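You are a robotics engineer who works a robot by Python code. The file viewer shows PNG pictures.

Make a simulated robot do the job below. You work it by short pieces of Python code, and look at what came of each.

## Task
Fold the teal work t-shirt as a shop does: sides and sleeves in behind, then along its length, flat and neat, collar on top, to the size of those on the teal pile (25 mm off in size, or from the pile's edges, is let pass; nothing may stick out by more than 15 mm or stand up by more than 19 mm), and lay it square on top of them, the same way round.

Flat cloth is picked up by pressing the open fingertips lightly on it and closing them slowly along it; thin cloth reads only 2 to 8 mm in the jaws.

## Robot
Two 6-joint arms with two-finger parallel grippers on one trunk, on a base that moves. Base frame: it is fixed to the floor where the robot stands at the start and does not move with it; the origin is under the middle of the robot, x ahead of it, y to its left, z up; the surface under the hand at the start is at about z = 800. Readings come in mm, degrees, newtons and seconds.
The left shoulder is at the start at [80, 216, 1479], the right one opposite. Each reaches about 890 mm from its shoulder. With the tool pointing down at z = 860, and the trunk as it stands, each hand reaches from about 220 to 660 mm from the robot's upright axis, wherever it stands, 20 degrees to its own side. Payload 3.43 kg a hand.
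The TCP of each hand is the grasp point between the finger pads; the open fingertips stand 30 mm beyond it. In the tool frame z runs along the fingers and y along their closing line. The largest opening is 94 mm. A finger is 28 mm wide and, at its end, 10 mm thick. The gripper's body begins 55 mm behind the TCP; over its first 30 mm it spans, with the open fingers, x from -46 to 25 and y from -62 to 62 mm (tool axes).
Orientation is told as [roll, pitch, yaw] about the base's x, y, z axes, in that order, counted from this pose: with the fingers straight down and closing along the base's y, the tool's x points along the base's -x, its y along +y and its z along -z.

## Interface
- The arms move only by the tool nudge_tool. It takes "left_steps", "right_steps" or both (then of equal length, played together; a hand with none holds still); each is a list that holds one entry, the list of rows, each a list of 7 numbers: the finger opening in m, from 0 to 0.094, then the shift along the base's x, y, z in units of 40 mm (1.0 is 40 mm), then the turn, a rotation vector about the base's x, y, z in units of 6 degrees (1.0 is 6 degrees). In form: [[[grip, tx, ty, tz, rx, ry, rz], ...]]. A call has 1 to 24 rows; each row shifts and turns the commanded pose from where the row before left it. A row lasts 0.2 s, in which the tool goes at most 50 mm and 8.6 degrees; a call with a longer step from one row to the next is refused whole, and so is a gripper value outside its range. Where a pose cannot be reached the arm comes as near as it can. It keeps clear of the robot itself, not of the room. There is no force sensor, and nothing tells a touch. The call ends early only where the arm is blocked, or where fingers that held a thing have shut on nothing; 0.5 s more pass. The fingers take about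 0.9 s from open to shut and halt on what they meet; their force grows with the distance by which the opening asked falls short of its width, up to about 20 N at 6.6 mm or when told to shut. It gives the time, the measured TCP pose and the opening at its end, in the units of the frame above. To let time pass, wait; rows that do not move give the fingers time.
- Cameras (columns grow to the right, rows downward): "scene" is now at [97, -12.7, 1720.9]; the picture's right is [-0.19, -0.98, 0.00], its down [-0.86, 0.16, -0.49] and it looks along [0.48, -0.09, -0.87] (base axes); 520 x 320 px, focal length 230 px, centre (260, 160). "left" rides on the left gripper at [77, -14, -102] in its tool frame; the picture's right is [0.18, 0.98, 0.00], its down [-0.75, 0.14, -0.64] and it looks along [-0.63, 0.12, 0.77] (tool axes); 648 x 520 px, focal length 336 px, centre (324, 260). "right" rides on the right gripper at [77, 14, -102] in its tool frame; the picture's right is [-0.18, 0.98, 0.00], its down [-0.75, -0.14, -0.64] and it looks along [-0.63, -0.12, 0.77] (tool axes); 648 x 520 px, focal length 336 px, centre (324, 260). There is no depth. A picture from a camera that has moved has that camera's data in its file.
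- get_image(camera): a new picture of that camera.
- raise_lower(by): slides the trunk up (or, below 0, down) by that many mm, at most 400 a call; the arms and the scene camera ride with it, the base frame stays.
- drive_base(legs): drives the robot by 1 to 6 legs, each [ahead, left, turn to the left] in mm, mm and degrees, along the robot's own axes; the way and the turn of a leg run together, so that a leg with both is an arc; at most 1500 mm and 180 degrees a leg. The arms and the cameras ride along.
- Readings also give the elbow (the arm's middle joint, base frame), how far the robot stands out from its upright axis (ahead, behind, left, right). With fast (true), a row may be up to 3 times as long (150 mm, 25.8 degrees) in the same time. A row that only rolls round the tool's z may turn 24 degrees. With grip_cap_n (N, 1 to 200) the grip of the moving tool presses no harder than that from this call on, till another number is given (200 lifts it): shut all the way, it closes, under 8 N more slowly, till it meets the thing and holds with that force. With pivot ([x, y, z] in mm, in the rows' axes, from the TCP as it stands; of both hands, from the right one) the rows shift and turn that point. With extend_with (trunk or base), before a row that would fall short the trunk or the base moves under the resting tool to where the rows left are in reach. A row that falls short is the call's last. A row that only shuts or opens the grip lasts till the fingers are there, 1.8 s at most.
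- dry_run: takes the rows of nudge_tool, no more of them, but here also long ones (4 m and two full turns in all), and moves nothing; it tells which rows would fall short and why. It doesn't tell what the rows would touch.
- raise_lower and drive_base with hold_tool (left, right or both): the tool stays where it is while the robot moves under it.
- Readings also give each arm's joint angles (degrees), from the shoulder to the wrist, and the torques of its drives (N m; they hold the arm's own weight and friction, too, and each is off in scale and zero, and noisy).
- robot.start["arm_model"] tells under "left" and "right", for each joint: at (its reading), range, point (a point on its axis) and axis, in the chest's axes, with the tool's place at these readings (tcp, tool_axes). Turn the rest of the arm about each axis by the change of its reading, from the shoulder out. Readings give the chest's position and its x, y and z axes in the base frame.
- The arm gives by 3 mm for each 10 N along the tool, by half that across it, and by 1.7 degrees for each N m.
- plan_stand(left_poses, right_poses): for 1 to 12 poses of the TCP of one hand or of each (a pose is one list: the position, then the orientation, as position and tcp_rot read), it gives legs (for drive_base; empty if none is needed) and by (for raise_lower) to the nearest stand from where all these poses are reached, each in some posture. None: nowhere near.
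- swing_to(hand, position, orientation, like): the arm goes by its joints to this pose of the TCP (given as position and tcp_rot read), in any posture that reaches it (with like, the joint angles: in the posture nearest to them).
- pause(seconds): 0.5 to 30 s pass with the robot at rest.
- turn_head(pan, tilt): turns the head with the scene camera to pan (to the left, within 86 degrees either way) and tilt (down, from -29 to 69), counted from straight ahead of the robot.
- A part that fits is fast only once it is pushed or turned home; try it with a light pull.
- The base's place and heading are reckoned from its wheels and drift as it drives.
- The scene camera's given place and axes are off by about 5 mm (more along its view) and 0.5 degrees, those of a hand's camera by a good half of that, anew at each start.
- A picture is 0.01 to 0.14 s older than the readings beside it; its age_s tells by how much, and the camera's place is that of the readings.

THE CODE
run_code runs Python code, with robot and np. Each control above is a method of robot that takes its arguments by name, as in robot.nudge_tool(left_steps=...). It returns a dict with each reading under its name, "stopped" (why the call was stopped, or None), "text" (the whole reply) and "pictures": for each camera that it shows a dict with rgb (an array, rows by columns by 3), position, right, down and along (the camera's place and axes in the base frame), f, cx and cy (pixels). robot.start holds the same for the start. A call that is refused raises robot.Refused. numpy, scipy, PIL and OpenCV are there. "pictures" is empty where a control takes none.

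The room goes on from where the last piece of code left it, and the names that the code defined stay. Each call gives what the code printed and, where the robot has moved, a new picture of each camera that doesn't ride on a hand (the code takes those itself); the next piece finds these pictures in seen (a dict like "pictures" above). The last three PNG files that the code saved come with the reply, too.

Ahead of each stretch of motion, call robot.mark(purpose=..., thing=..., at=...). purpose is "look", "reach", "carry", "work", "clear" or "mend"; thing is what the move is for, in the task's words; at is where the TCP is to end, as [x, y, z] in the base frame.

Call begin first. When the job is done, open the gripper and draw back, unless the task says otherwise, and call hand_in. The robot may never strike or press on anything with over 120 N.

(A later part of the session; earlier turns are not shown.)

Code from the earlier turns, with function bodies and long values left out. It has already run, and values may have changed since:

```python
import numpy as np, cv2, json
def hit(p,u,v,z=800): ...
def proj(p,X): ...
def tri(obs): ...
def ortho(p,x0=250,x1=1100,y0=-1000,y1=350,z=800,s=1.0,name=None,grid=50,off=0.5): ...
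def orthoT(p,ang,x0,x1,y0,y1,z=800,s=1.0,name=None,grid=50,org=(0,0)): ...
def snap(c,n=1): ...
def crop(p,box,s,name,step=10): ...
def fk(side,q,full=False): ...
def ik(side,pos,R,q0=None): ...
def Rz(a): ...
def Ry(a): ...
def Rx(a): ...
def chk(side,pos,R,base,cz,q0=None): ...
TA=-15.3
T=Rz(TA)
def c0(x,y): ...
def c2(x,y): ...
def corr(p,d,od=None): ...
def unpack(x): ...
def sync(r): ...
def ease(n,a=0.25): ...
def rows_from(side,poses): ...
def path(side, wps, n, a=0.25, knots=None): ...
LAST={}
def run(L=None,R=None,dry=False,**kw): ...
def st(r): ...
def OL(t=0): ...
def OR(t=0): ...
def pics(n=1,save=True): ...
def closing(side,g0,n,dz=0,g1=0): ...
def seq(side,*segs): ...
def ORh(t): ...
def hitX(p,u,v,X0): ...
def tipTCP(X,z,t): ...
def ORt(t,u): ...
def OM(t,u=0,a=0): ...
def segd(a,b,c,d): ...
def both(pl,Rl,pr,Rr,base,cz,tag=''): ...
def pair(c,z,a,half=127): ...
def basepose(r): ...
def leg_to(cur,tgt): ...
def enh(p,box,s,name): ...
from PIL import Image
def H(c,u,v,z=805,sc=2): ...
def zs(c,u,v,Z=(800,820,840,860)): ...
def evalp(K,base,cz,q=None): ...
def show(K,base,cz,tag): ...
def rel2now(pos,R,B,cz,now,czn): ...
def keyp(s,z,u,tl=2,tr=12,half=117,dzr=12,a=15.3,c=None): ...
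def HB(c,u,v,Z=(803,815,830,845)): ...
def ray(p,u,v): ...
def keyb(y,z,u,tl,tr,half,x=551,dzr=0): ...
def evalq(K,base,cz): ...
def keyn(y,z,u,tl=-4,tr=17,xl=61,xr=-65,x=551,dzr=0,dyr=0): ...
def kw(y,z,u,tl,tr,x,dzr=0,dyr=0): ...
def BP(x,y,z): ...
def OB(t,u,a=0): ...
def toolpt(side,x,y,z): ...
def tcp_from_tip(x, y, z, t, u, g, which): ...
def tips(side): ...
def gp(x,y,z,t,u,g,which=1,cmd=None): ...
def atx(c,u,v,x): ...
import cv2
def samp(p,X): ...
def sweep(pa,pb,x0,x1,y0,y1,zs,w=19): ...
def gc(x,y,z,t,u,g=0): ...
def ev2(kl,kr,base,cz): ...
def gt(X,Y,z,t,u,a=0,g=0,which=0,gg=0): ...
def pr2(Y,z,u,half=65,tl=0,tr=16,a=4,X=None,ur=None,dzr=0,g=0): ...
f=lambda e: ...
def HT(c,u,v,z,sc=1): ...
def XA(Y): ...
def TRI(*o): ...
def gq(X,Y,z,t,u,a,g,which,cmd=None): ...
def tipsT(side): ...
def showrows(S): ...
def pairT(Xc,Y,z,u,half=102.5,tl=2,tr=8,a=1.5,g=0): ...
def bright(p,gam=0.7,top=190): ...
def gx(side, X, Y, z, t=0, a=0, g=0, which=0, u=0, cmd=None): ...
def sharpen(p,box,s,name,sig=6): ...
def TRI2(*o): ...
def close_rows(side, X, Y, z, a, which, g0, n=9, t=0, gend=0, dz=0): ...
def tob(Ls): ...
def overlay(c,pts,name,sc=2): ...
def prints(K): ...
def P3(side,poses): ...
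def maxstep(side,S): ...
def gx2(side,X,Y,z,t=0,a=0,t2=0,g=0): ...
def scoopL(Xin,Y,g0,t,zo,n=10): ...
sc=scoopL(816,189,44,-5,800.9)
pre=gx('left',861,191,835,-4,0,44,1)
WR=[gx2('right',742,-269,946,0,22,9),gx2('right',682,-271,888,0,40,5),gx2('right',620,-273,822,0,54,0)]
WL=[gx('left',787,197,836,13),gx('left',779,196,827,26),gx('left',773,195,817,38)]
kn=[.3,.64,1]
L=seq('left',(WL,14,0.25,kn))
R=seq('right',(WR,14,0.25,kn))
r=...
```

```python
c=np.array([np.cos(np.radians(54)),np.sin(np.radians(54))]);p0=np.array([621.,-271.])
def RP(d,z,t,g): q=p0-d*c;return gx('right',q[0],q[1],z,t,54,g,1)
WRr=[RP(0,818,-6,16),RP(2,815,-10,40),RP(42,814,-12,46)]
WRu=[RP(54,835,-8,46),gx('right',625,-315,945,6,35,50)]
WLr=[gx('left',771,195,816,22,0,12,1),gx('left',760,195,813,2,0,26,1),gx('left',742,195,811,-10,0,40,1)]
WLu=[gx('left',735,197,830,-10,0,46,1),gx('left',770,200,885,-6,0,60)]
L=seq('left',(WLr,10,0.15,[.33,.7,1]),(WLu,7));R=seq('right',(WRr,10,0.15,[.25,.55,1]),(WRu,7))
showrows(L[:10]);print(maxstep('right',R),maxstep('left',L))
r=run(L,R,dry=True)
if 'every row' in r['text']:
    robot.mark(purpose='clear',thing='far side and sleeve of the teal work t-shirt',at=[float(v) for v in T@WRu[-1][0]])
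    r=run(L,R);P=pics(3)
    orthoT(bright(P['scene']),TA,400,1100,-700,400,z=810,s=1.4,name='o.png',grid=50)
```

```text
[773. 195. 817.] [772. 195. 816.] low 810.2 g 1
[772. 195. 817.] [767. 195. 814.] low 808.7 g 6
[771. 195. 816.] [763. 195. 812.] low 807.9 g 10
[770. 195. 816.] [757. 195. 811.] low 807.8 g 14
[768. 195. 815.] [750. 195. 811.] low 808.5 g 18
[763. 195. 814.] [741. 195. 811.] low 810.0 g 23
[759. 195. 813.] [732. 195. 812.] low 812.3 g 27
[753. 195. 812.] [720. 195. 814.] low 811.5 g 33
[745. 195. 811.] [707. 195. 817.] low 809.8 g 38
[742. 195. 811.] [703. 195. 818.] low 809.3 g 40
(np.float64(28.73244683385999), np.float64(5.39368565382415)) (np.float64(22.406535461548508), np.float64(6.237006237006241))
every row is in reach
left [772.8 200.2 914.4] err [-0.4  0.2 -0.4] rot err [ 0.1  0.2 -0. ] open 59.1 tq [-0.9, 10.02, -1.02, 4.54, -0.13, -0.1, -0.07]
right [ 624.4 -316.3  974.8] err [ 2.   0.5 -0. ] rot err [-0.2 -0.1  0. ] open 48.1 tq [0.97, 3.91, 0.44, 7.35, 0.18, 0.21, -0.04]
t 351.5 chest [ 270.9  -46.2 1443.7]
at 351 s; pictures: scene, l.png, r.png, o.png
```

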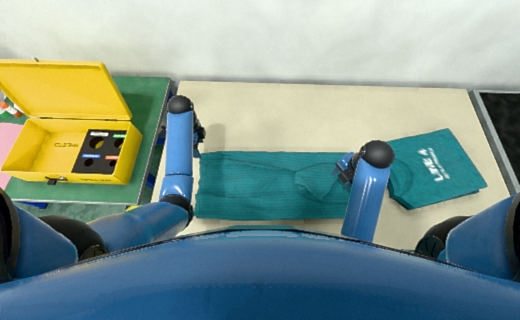

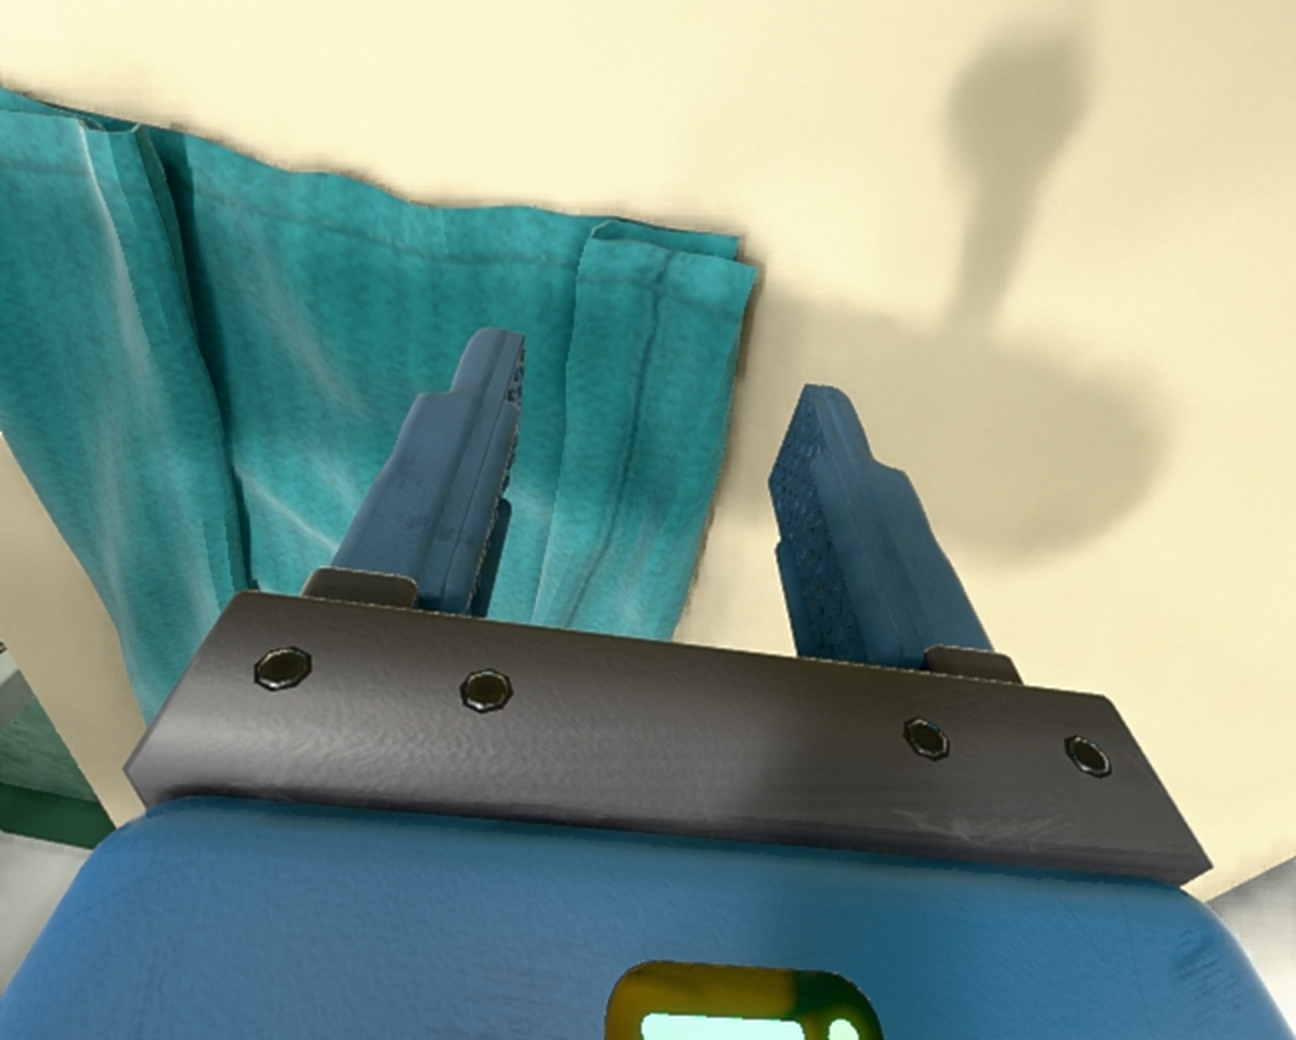

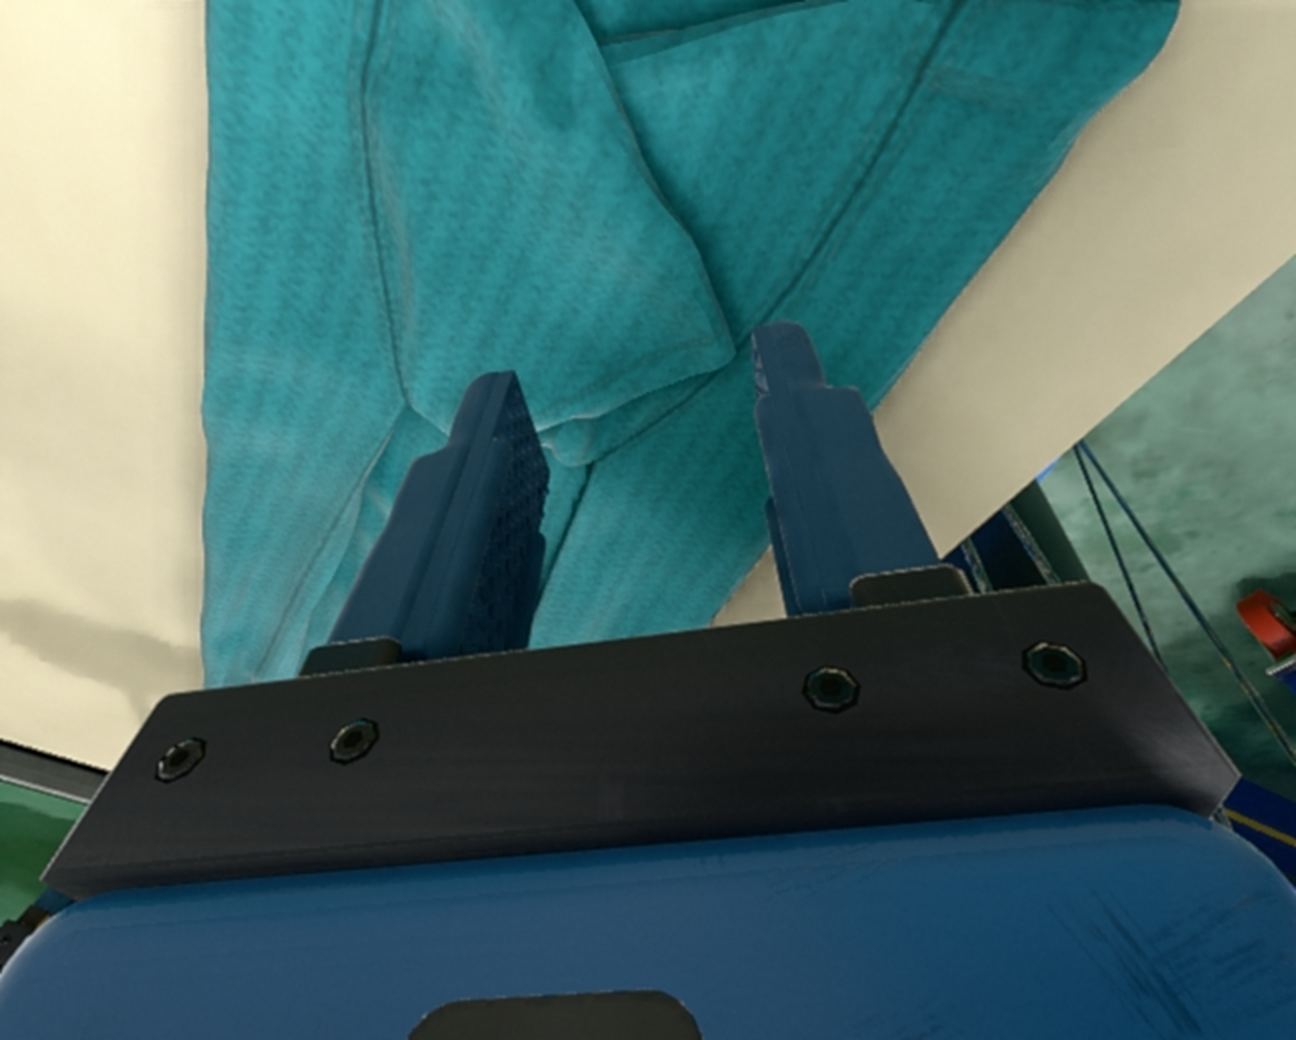

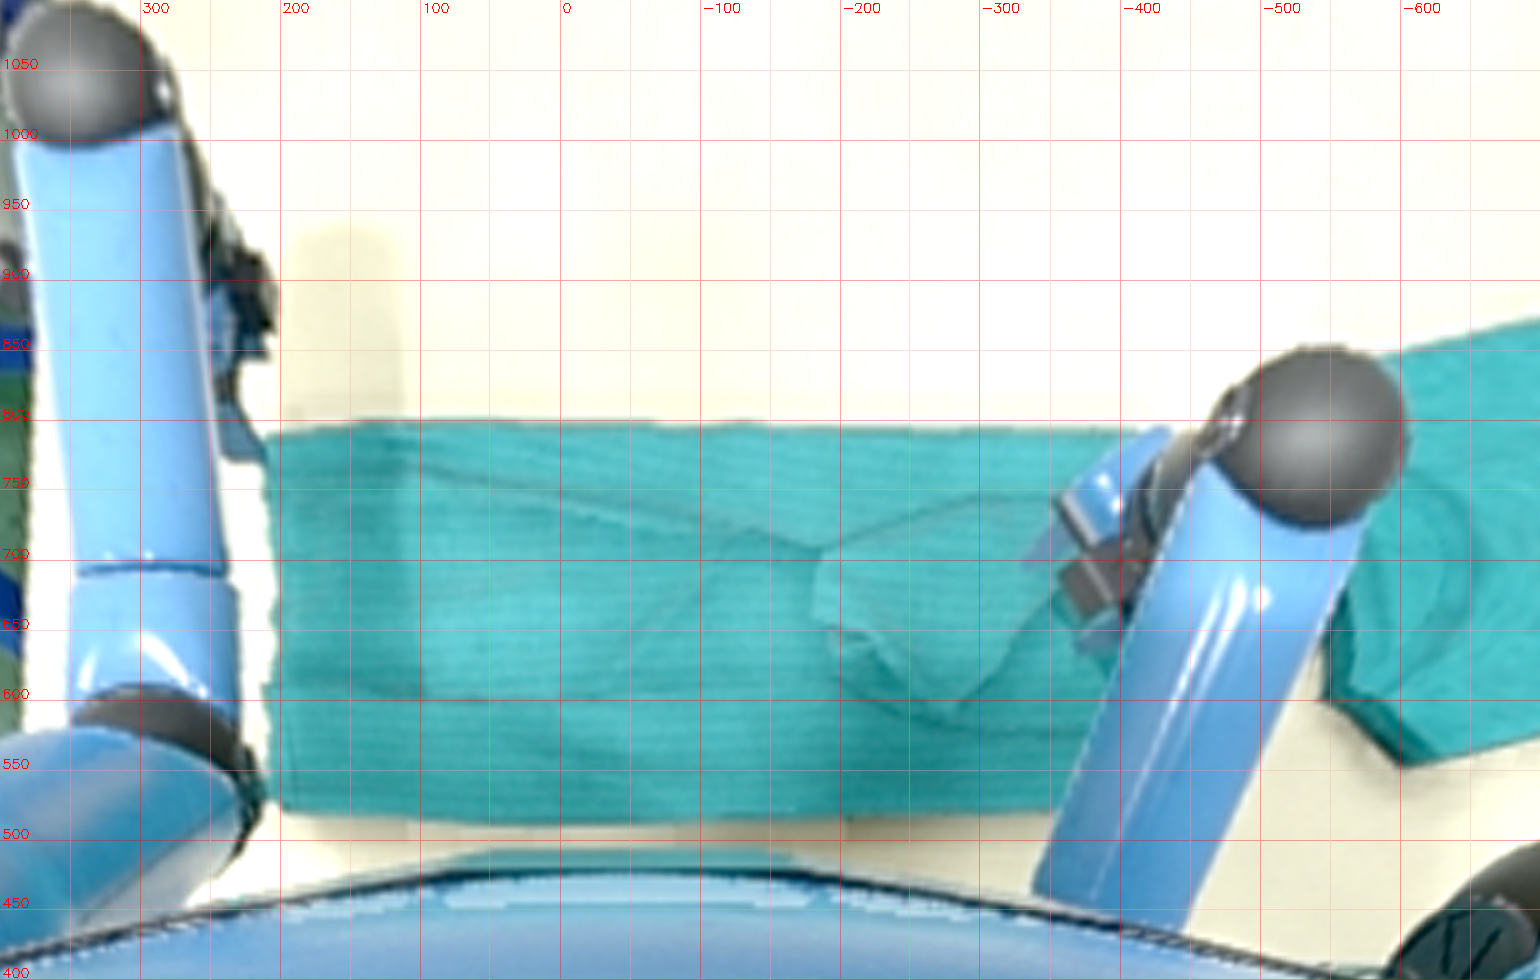

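```python
P=pics(8,save=False);Pf=P
enh(P['left'],(270,90,400,180),10,'c1.png')
enh(P['left'],(0,30,300,170),5,'c2.png')
orthoT(bright(P['left'],0.8,210),TA,480,860,-20,260,z=809,s=3.2,name='ol.png',grid=50)
```

```text
at 351 s; pictures: c1.png, c2.png, ol.png
```

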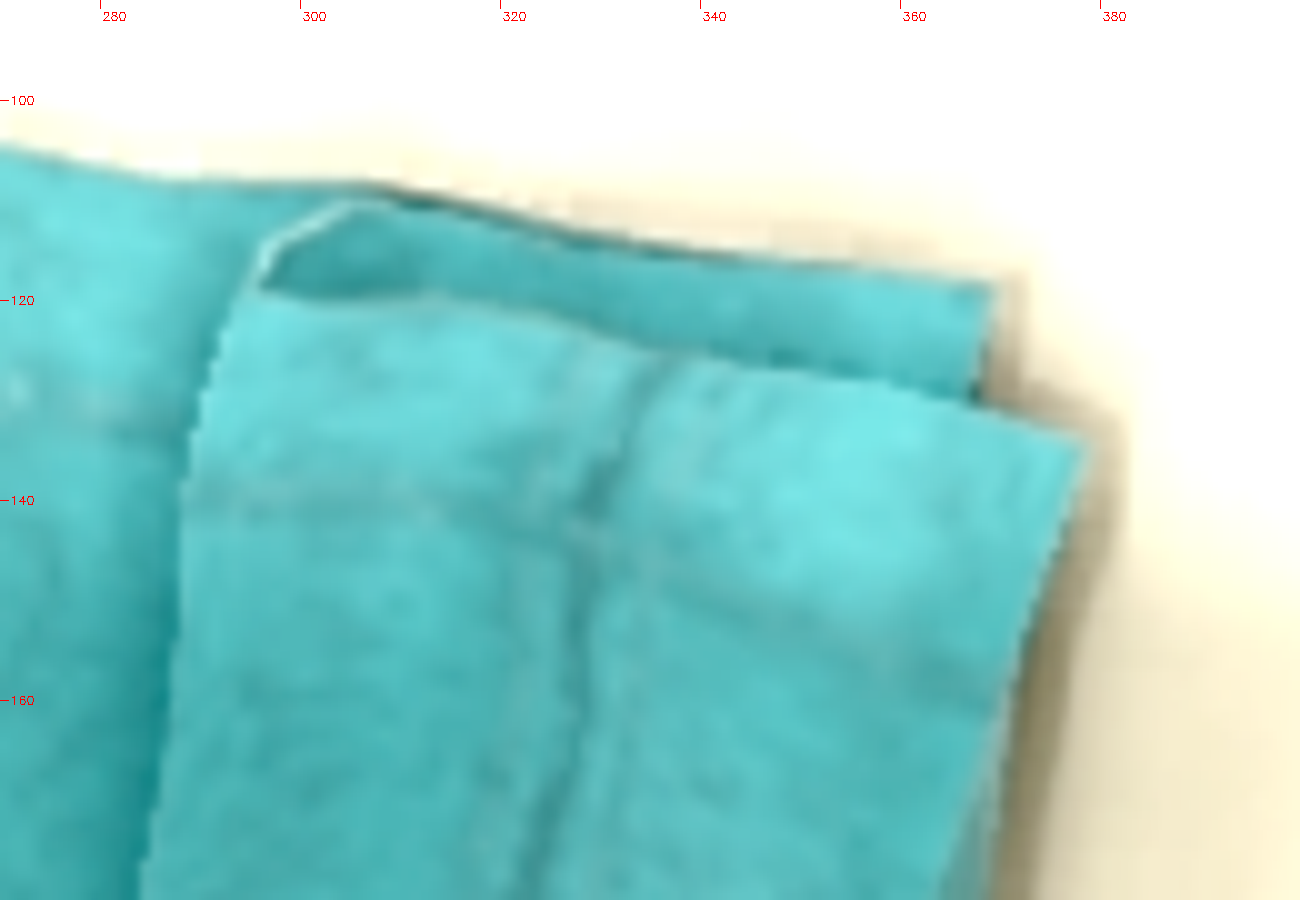

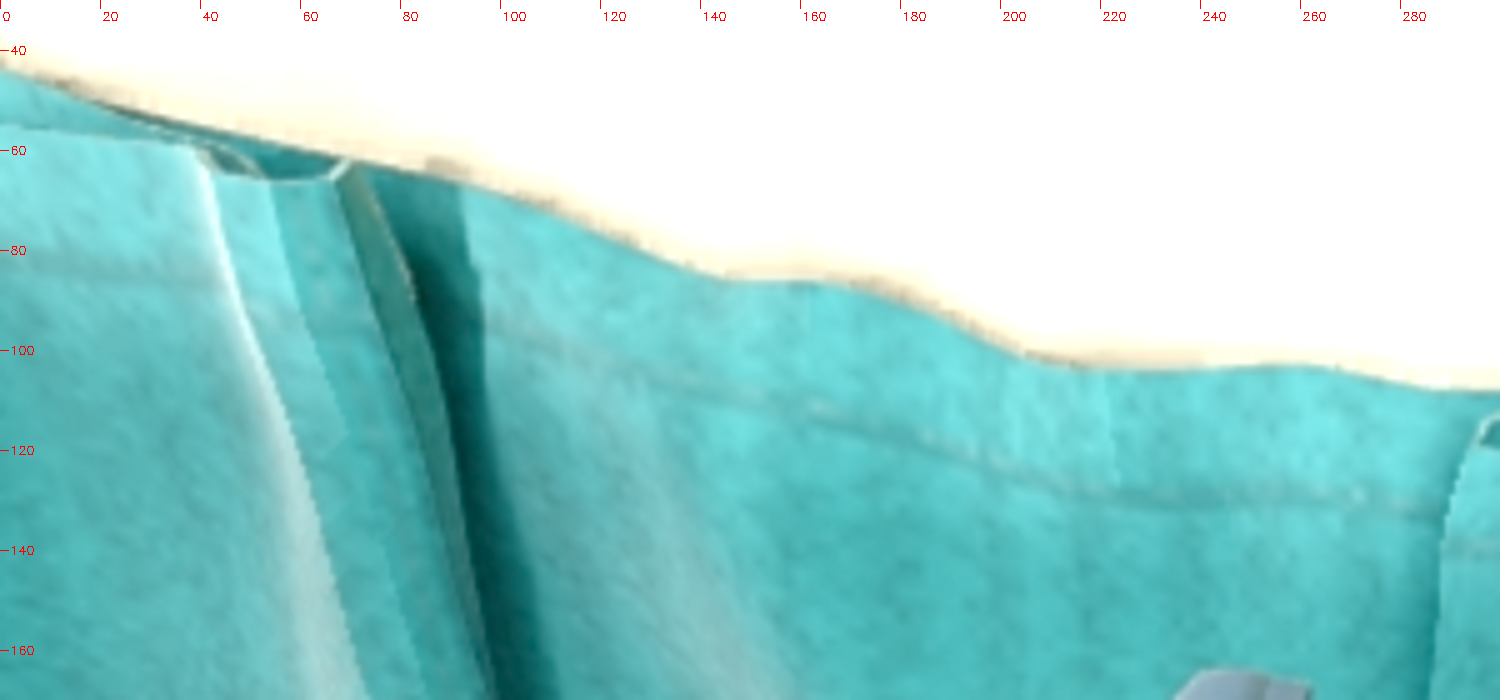

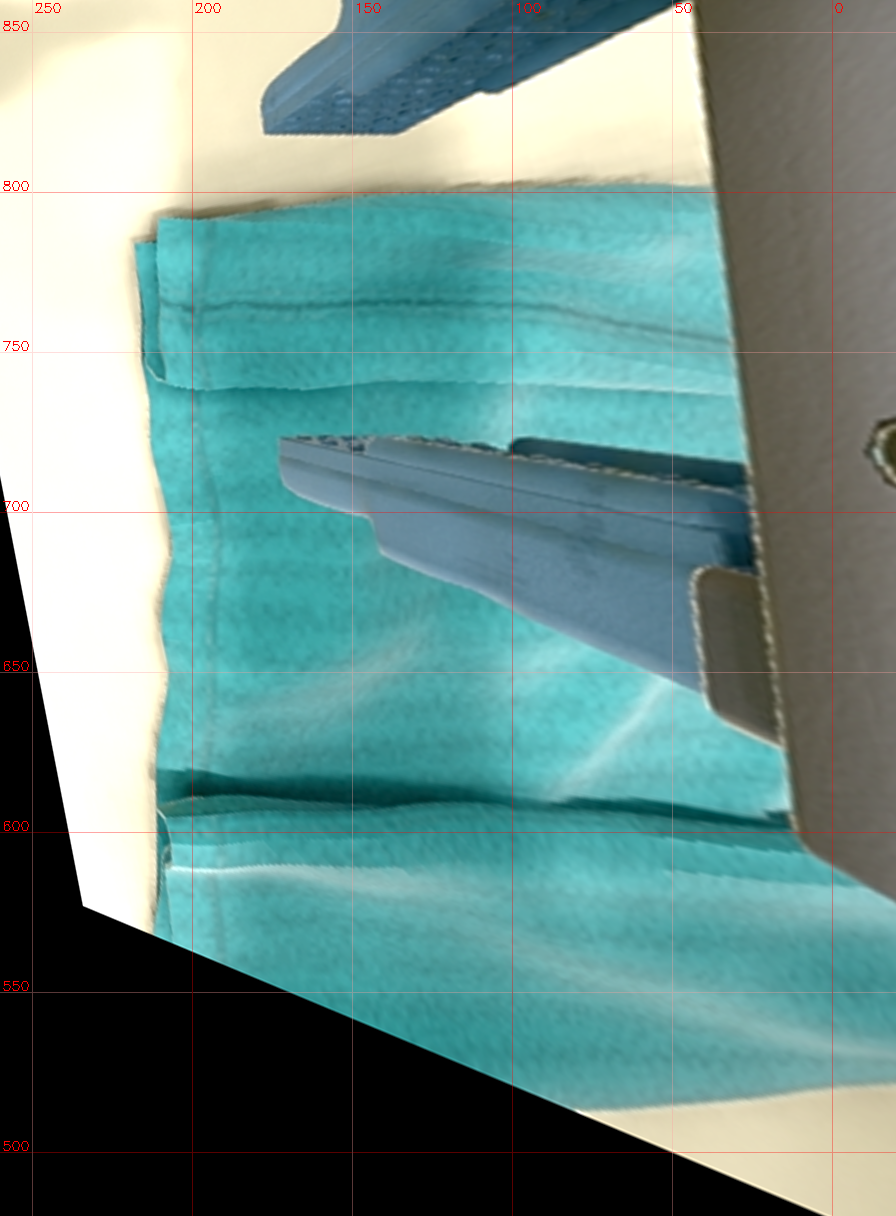

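```python
A0=gt(768,140,840,0,0,0,94);A1=gt(768,140,804.2,0,0,0,94);A2=gt(716,140,804.2,0,0,0,94)
B0=gt(742,-48,840,0,0,-10,94);B1=gt(742,-48,804.6,0,0,-10,94);B2=gt(712,-48,804.6,0,0,-2,94)
Am=gt(768,170,880,0,0,-35,85);Bm=gt(700,-130,900,3,0,20,80)
L=seq('left',([Am,A0],19,0.2,[.6,1]),([A1],5));R=seq('right',([Bm,B0],19,0.2,[.7,1]),([B1],5))
print(maxstep('left',L),maxstep('right',R))
b=basepose(LAST['r']);print([f(ev2(x,y,b,1444)) for x,y in((A0,B0),(A1,B1),(A2,B2))])
r=run(L,R,dry=True)
overlay('left',prints(A1)+prints(A2),'l.png')
im=orthoT(bright(Pf['scene']),TA,480,860,-250,260,z=810,s=2.5,grid=50)
for K in (A1,B1,A2,B2):
    for q in prints(K): cv2.polylines(im,[np.array([[(260-p[1])*2.5,(860-p[0])*2.5] for p in q]).astype(np.int32)],True,(255,0,0),1)
Image.fromarray(im).save('o.png')
```

```text
(np.float64(9.42105263157896), np.float64(6.05950099222845)) (np.float64(24.373428701514932), np.float64(9.860990953776557))
['0/0/gap 189 j6 -93 -91 elb 82 77', '0/0/gap 189 j6 -86 -85 elb 75 69', '0/0/gap 188 j6 -88 -86 elb 86 76']
every row is in reach
at 351 s; pictures: scene, l.png, o.png
```

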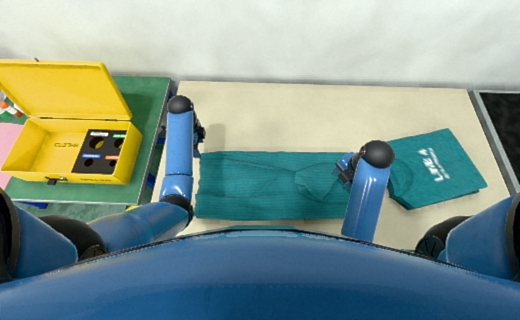

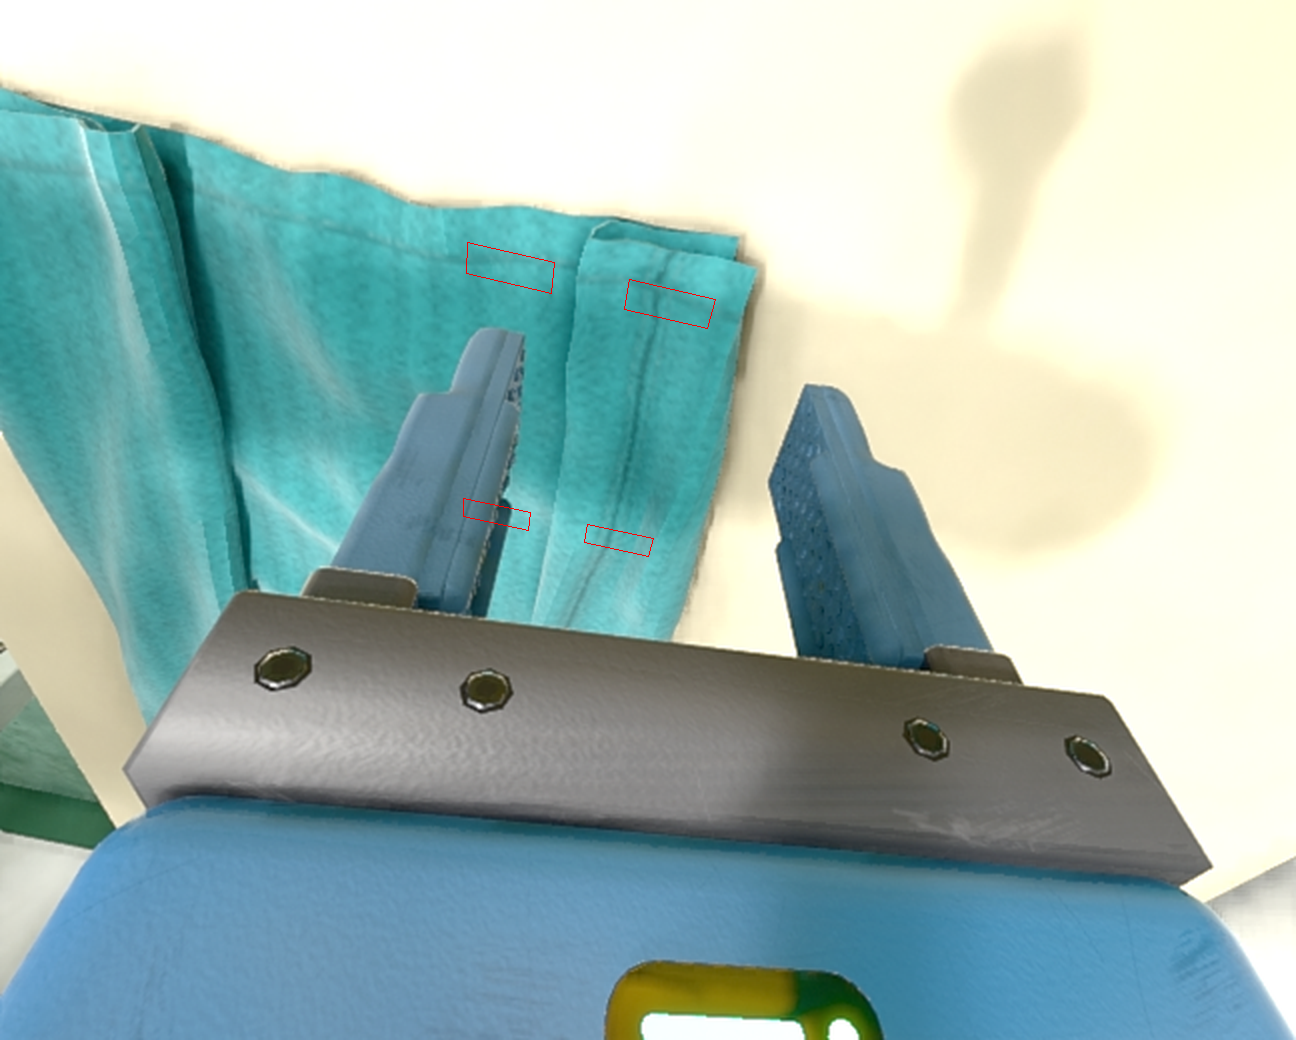

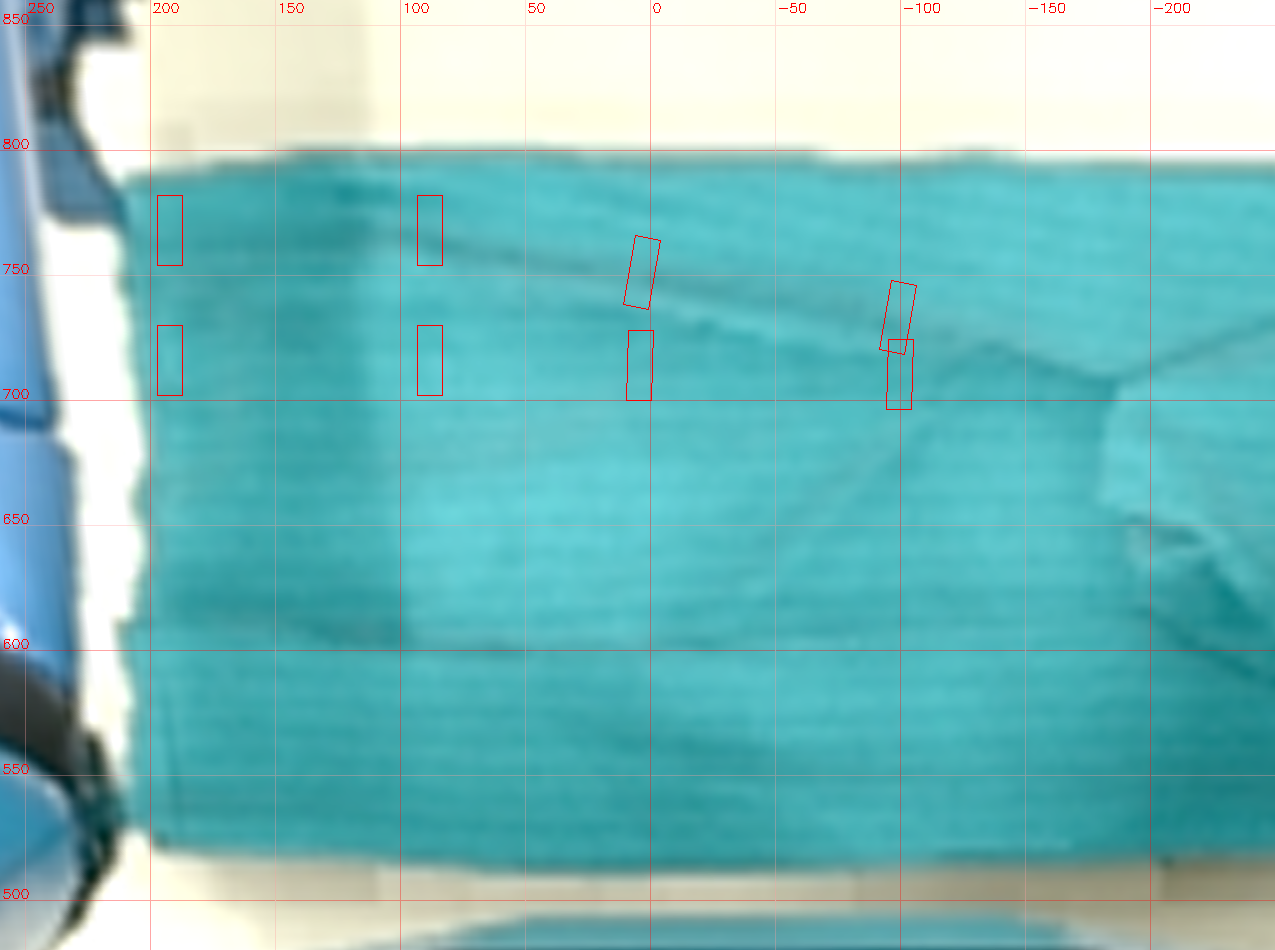

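```python
B0=gt(750,-48,840,0,0,-10,94);B1=gt(750,-48,804.6,0,0,-10,94)
A2=gt(732,140,804.2,0,0,0,94);B2=gt(728,-48,804.6,0,0,-4,94)
Bm=gt(700,-130,900,3,0,25,80)
L=seq('left',([Am,A0],20,0.15,[.6,1]),([A1],4));R=seq('right',([Bm,B0],20,0.15,[.75,1]),([B1],4))
print(maxstep('left',L),maxstep('right',R))
robot.mark(purpose='work',thing='smooth the far side of the teal work t-shirt inward',at=[float(v) for v in T@A2[0]])
r=run(L,R)
L=seq('left',([A2],6));R=seq('right',([B2],6))
r=run(L,R);P=pics(3)
orthoT(bright(P['scene']),TA,400,1100,-700,400,z=810,s=1.4,name='o.png',grid=50)
```

```text
(np.float64(11.93333333333328), np.float64(5.421658782520197)) (np.float64(28.274549185023943), np.float64(8.264547585703415))
left [767.8 140.3 835.4] err [-0.2  0.3  1.2] rot err [-0.1 -0.2  0.2] open 93.7 tq [-1.94, 8.06, -1.47, 3.54, 0.04, -0.16, 0.01]
right [751.6 -48.  836. ] err [1.6 0.  1.4] rot err [ 0.  -0.1  0. ] open 92.2 tq [0.58, 12.38, 0.35, 7.01, 0.16, -0.01, -0.01]
t 356.7 chest [ 269.6  -46.4 1443.8]
left [733.9 140.1 835. ] err [1.9 0.1 0.8] rot err [-0.2 -0.4  0.1] open 93.6 tq [-1.16, 6.06, -1.37, 3.45, -0.12, -1.05, 0.05]
right [731.8 -48.1 835.3] err [ 3.8 -0.1  0.7] rot err [ 0.  -0.2 -0.1] open 92.0 tq [0.05, 10.94, 0.42, 5.92, 0.31, -0.44, 0.01]
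t 358.2 chest [ 270.7  -46.3 1443.7]
at 358 s; pictures: scene, l.png, r.png, o.png
```

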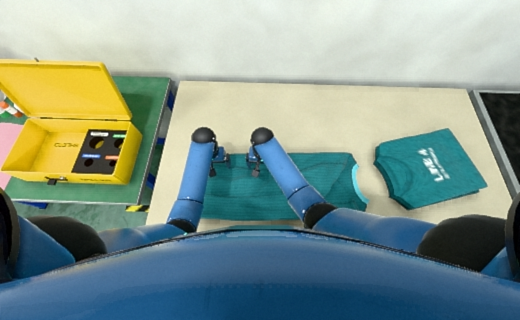

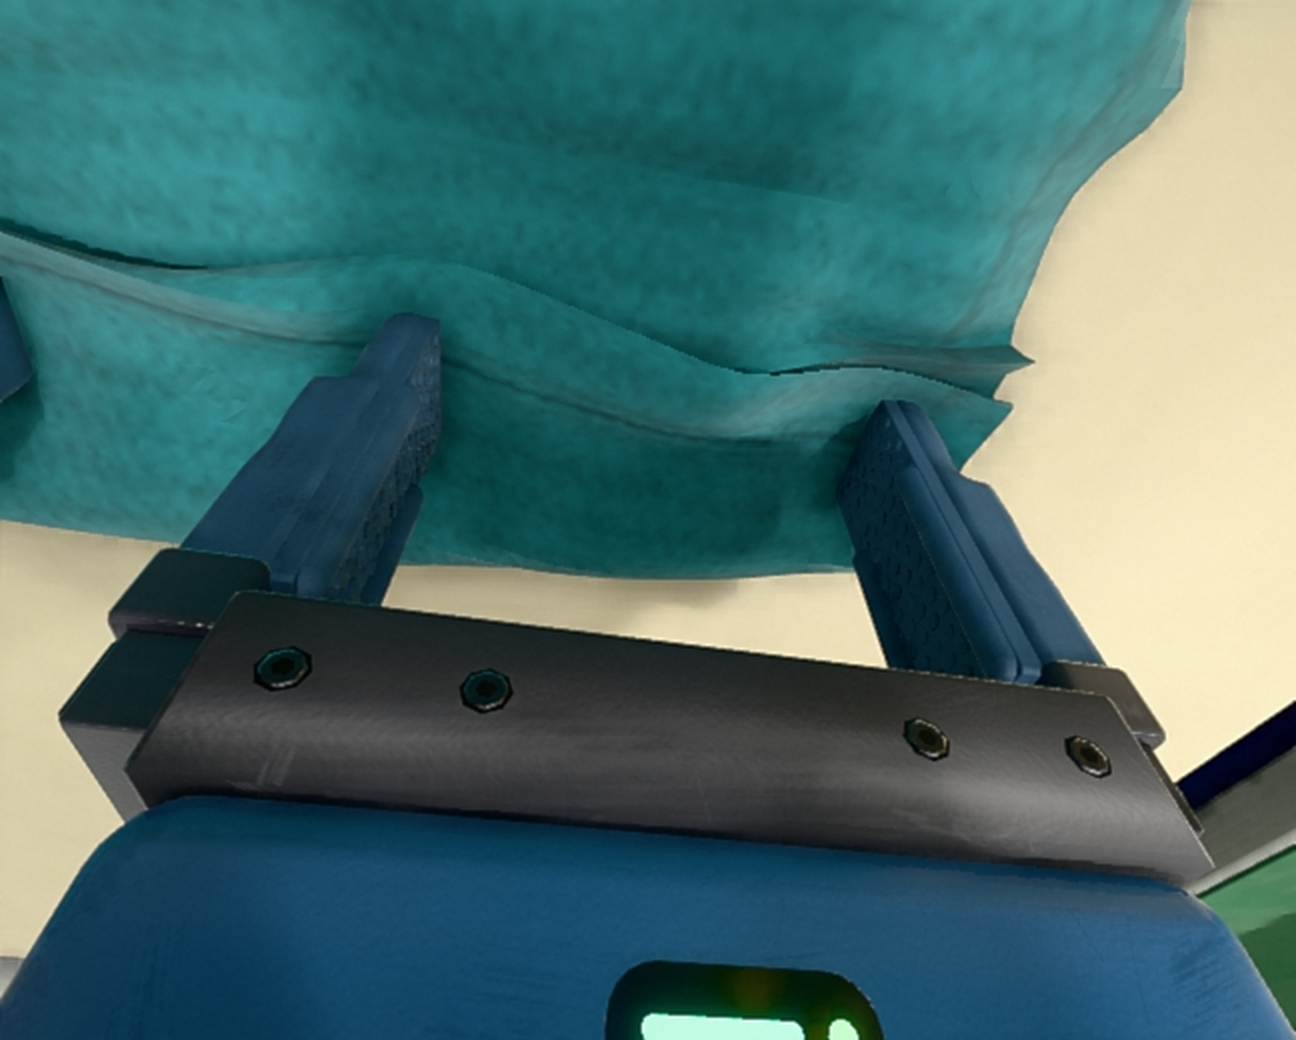

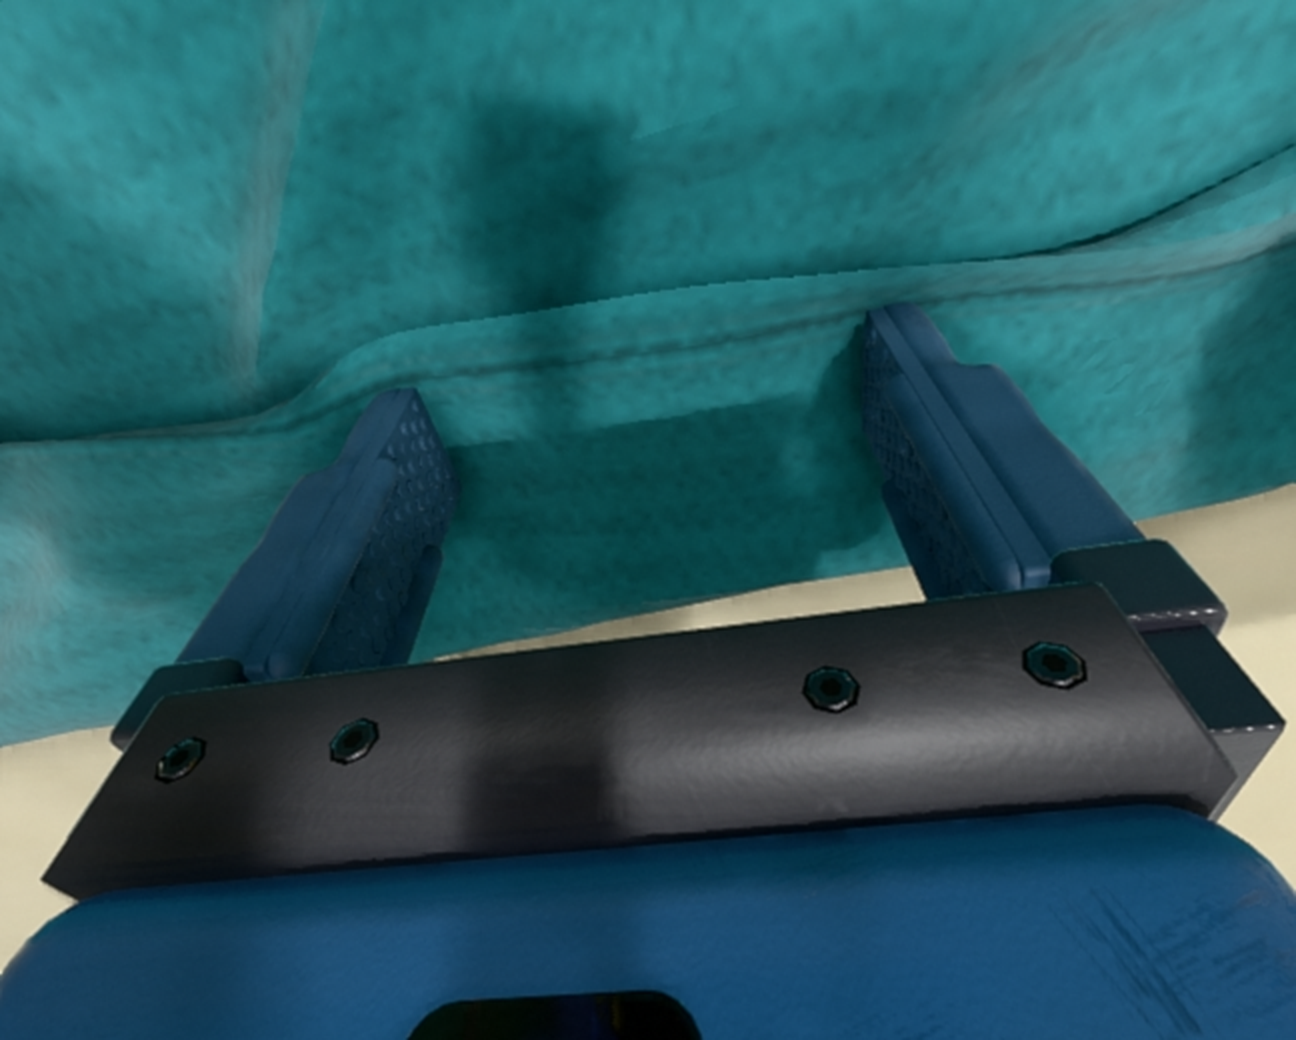

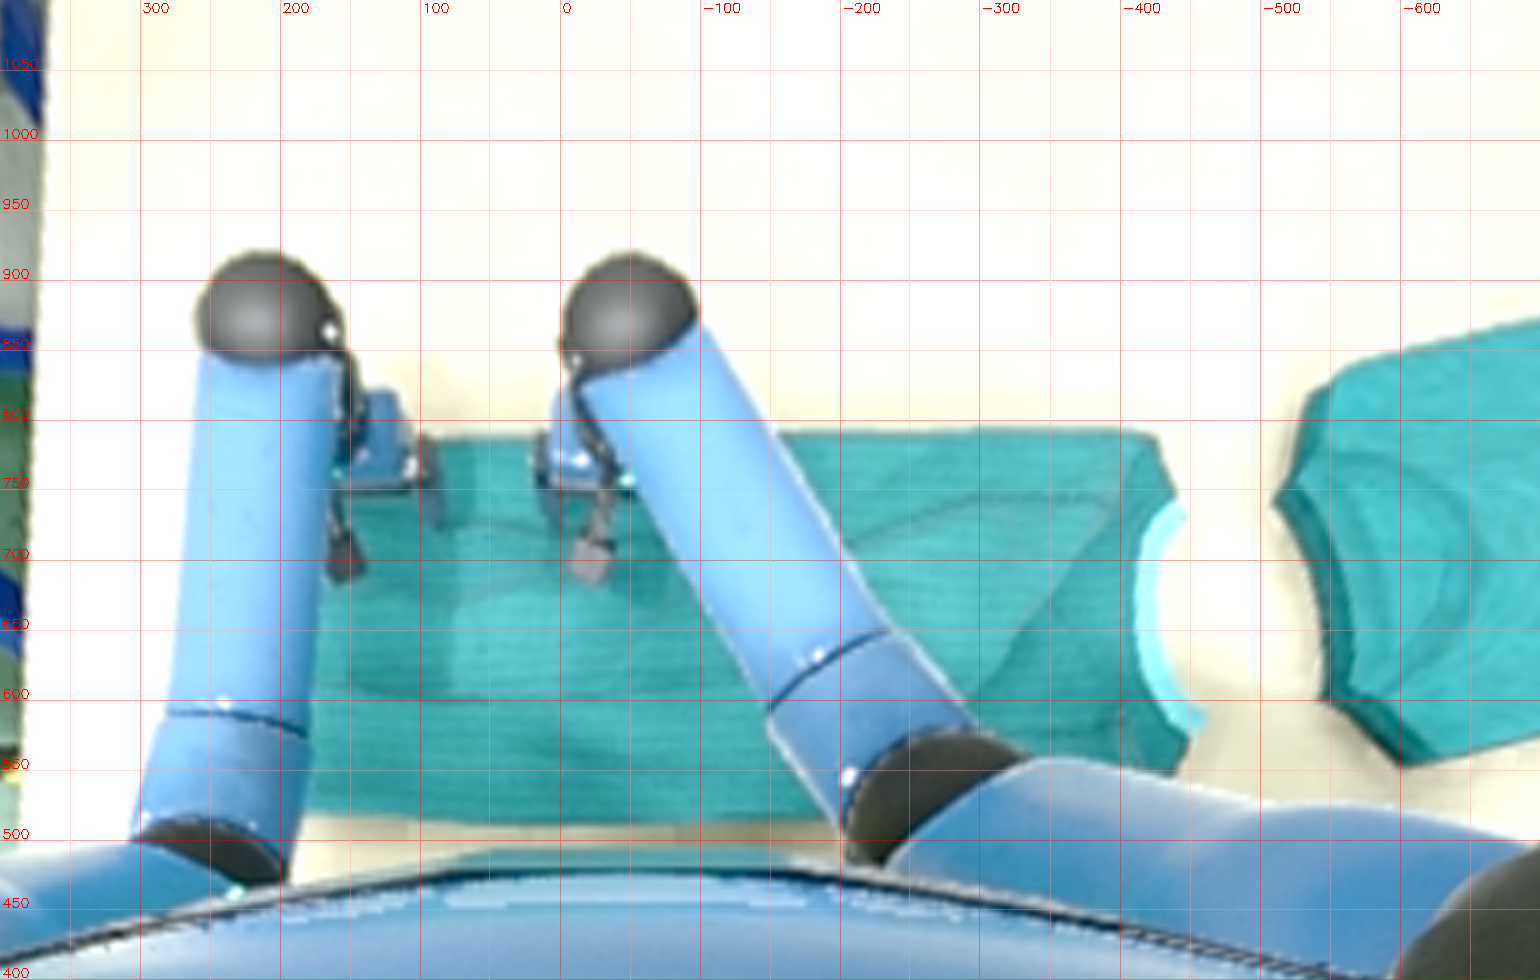

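```python
print(HT('left',690,578,812,2),HT('left',850,568,812,2),HT('left',420,565,812,2),HT('right',900,567,812,2),HT('right',440,658,812,2))
A3=gt(732,150,850,0,0,0,94);A4=gt(735,215,935,0,0,0,80)
B3=gt(728,-48,850,0,0,-4,94);B4=gt(690,-20,950,0,0,0,80)
L=seq('left',([A3,A4],7));R=seq('right',([B3,B4],7))
robot.mark(purpose='clear',thing='far side of the teal work t-shirt',at=[float(v) for v in T@A4[0]])
r=run(L,R);P=pics(5);Pg=P
orthoT(bright(P['scene']),TA,400,1100,-700,400,z=810,s=1.4,name='o.png',grid=50)
```

```text
[779. 158. 812.] [767. 197. 812.] [787.  89. 812.] [791.   2. 812.] [ 794. -127.  812.]
left [734.7 215.1 964.3] err [-0.3  0.1 -0.7] rot err [-0.4  0.1  0.1] open 81.6 tq [-1.57, 8.47, -0.6, 4.77, -0.17, 0.12, -0.03]
right [692.3 -20.4 979.3] err [ 2.3 -0.4 -0.7] rot err [-0.1 -0.2 -0.1] open 81.1 tq [0.29, 12.78, 0.37, 7.09, 0.15, -0.11, 0.03]
t 360.3 chest [ 271.2  -46.1 1443.6]
at 360 s; pictures: scene, l.png, r.png, o.png
```

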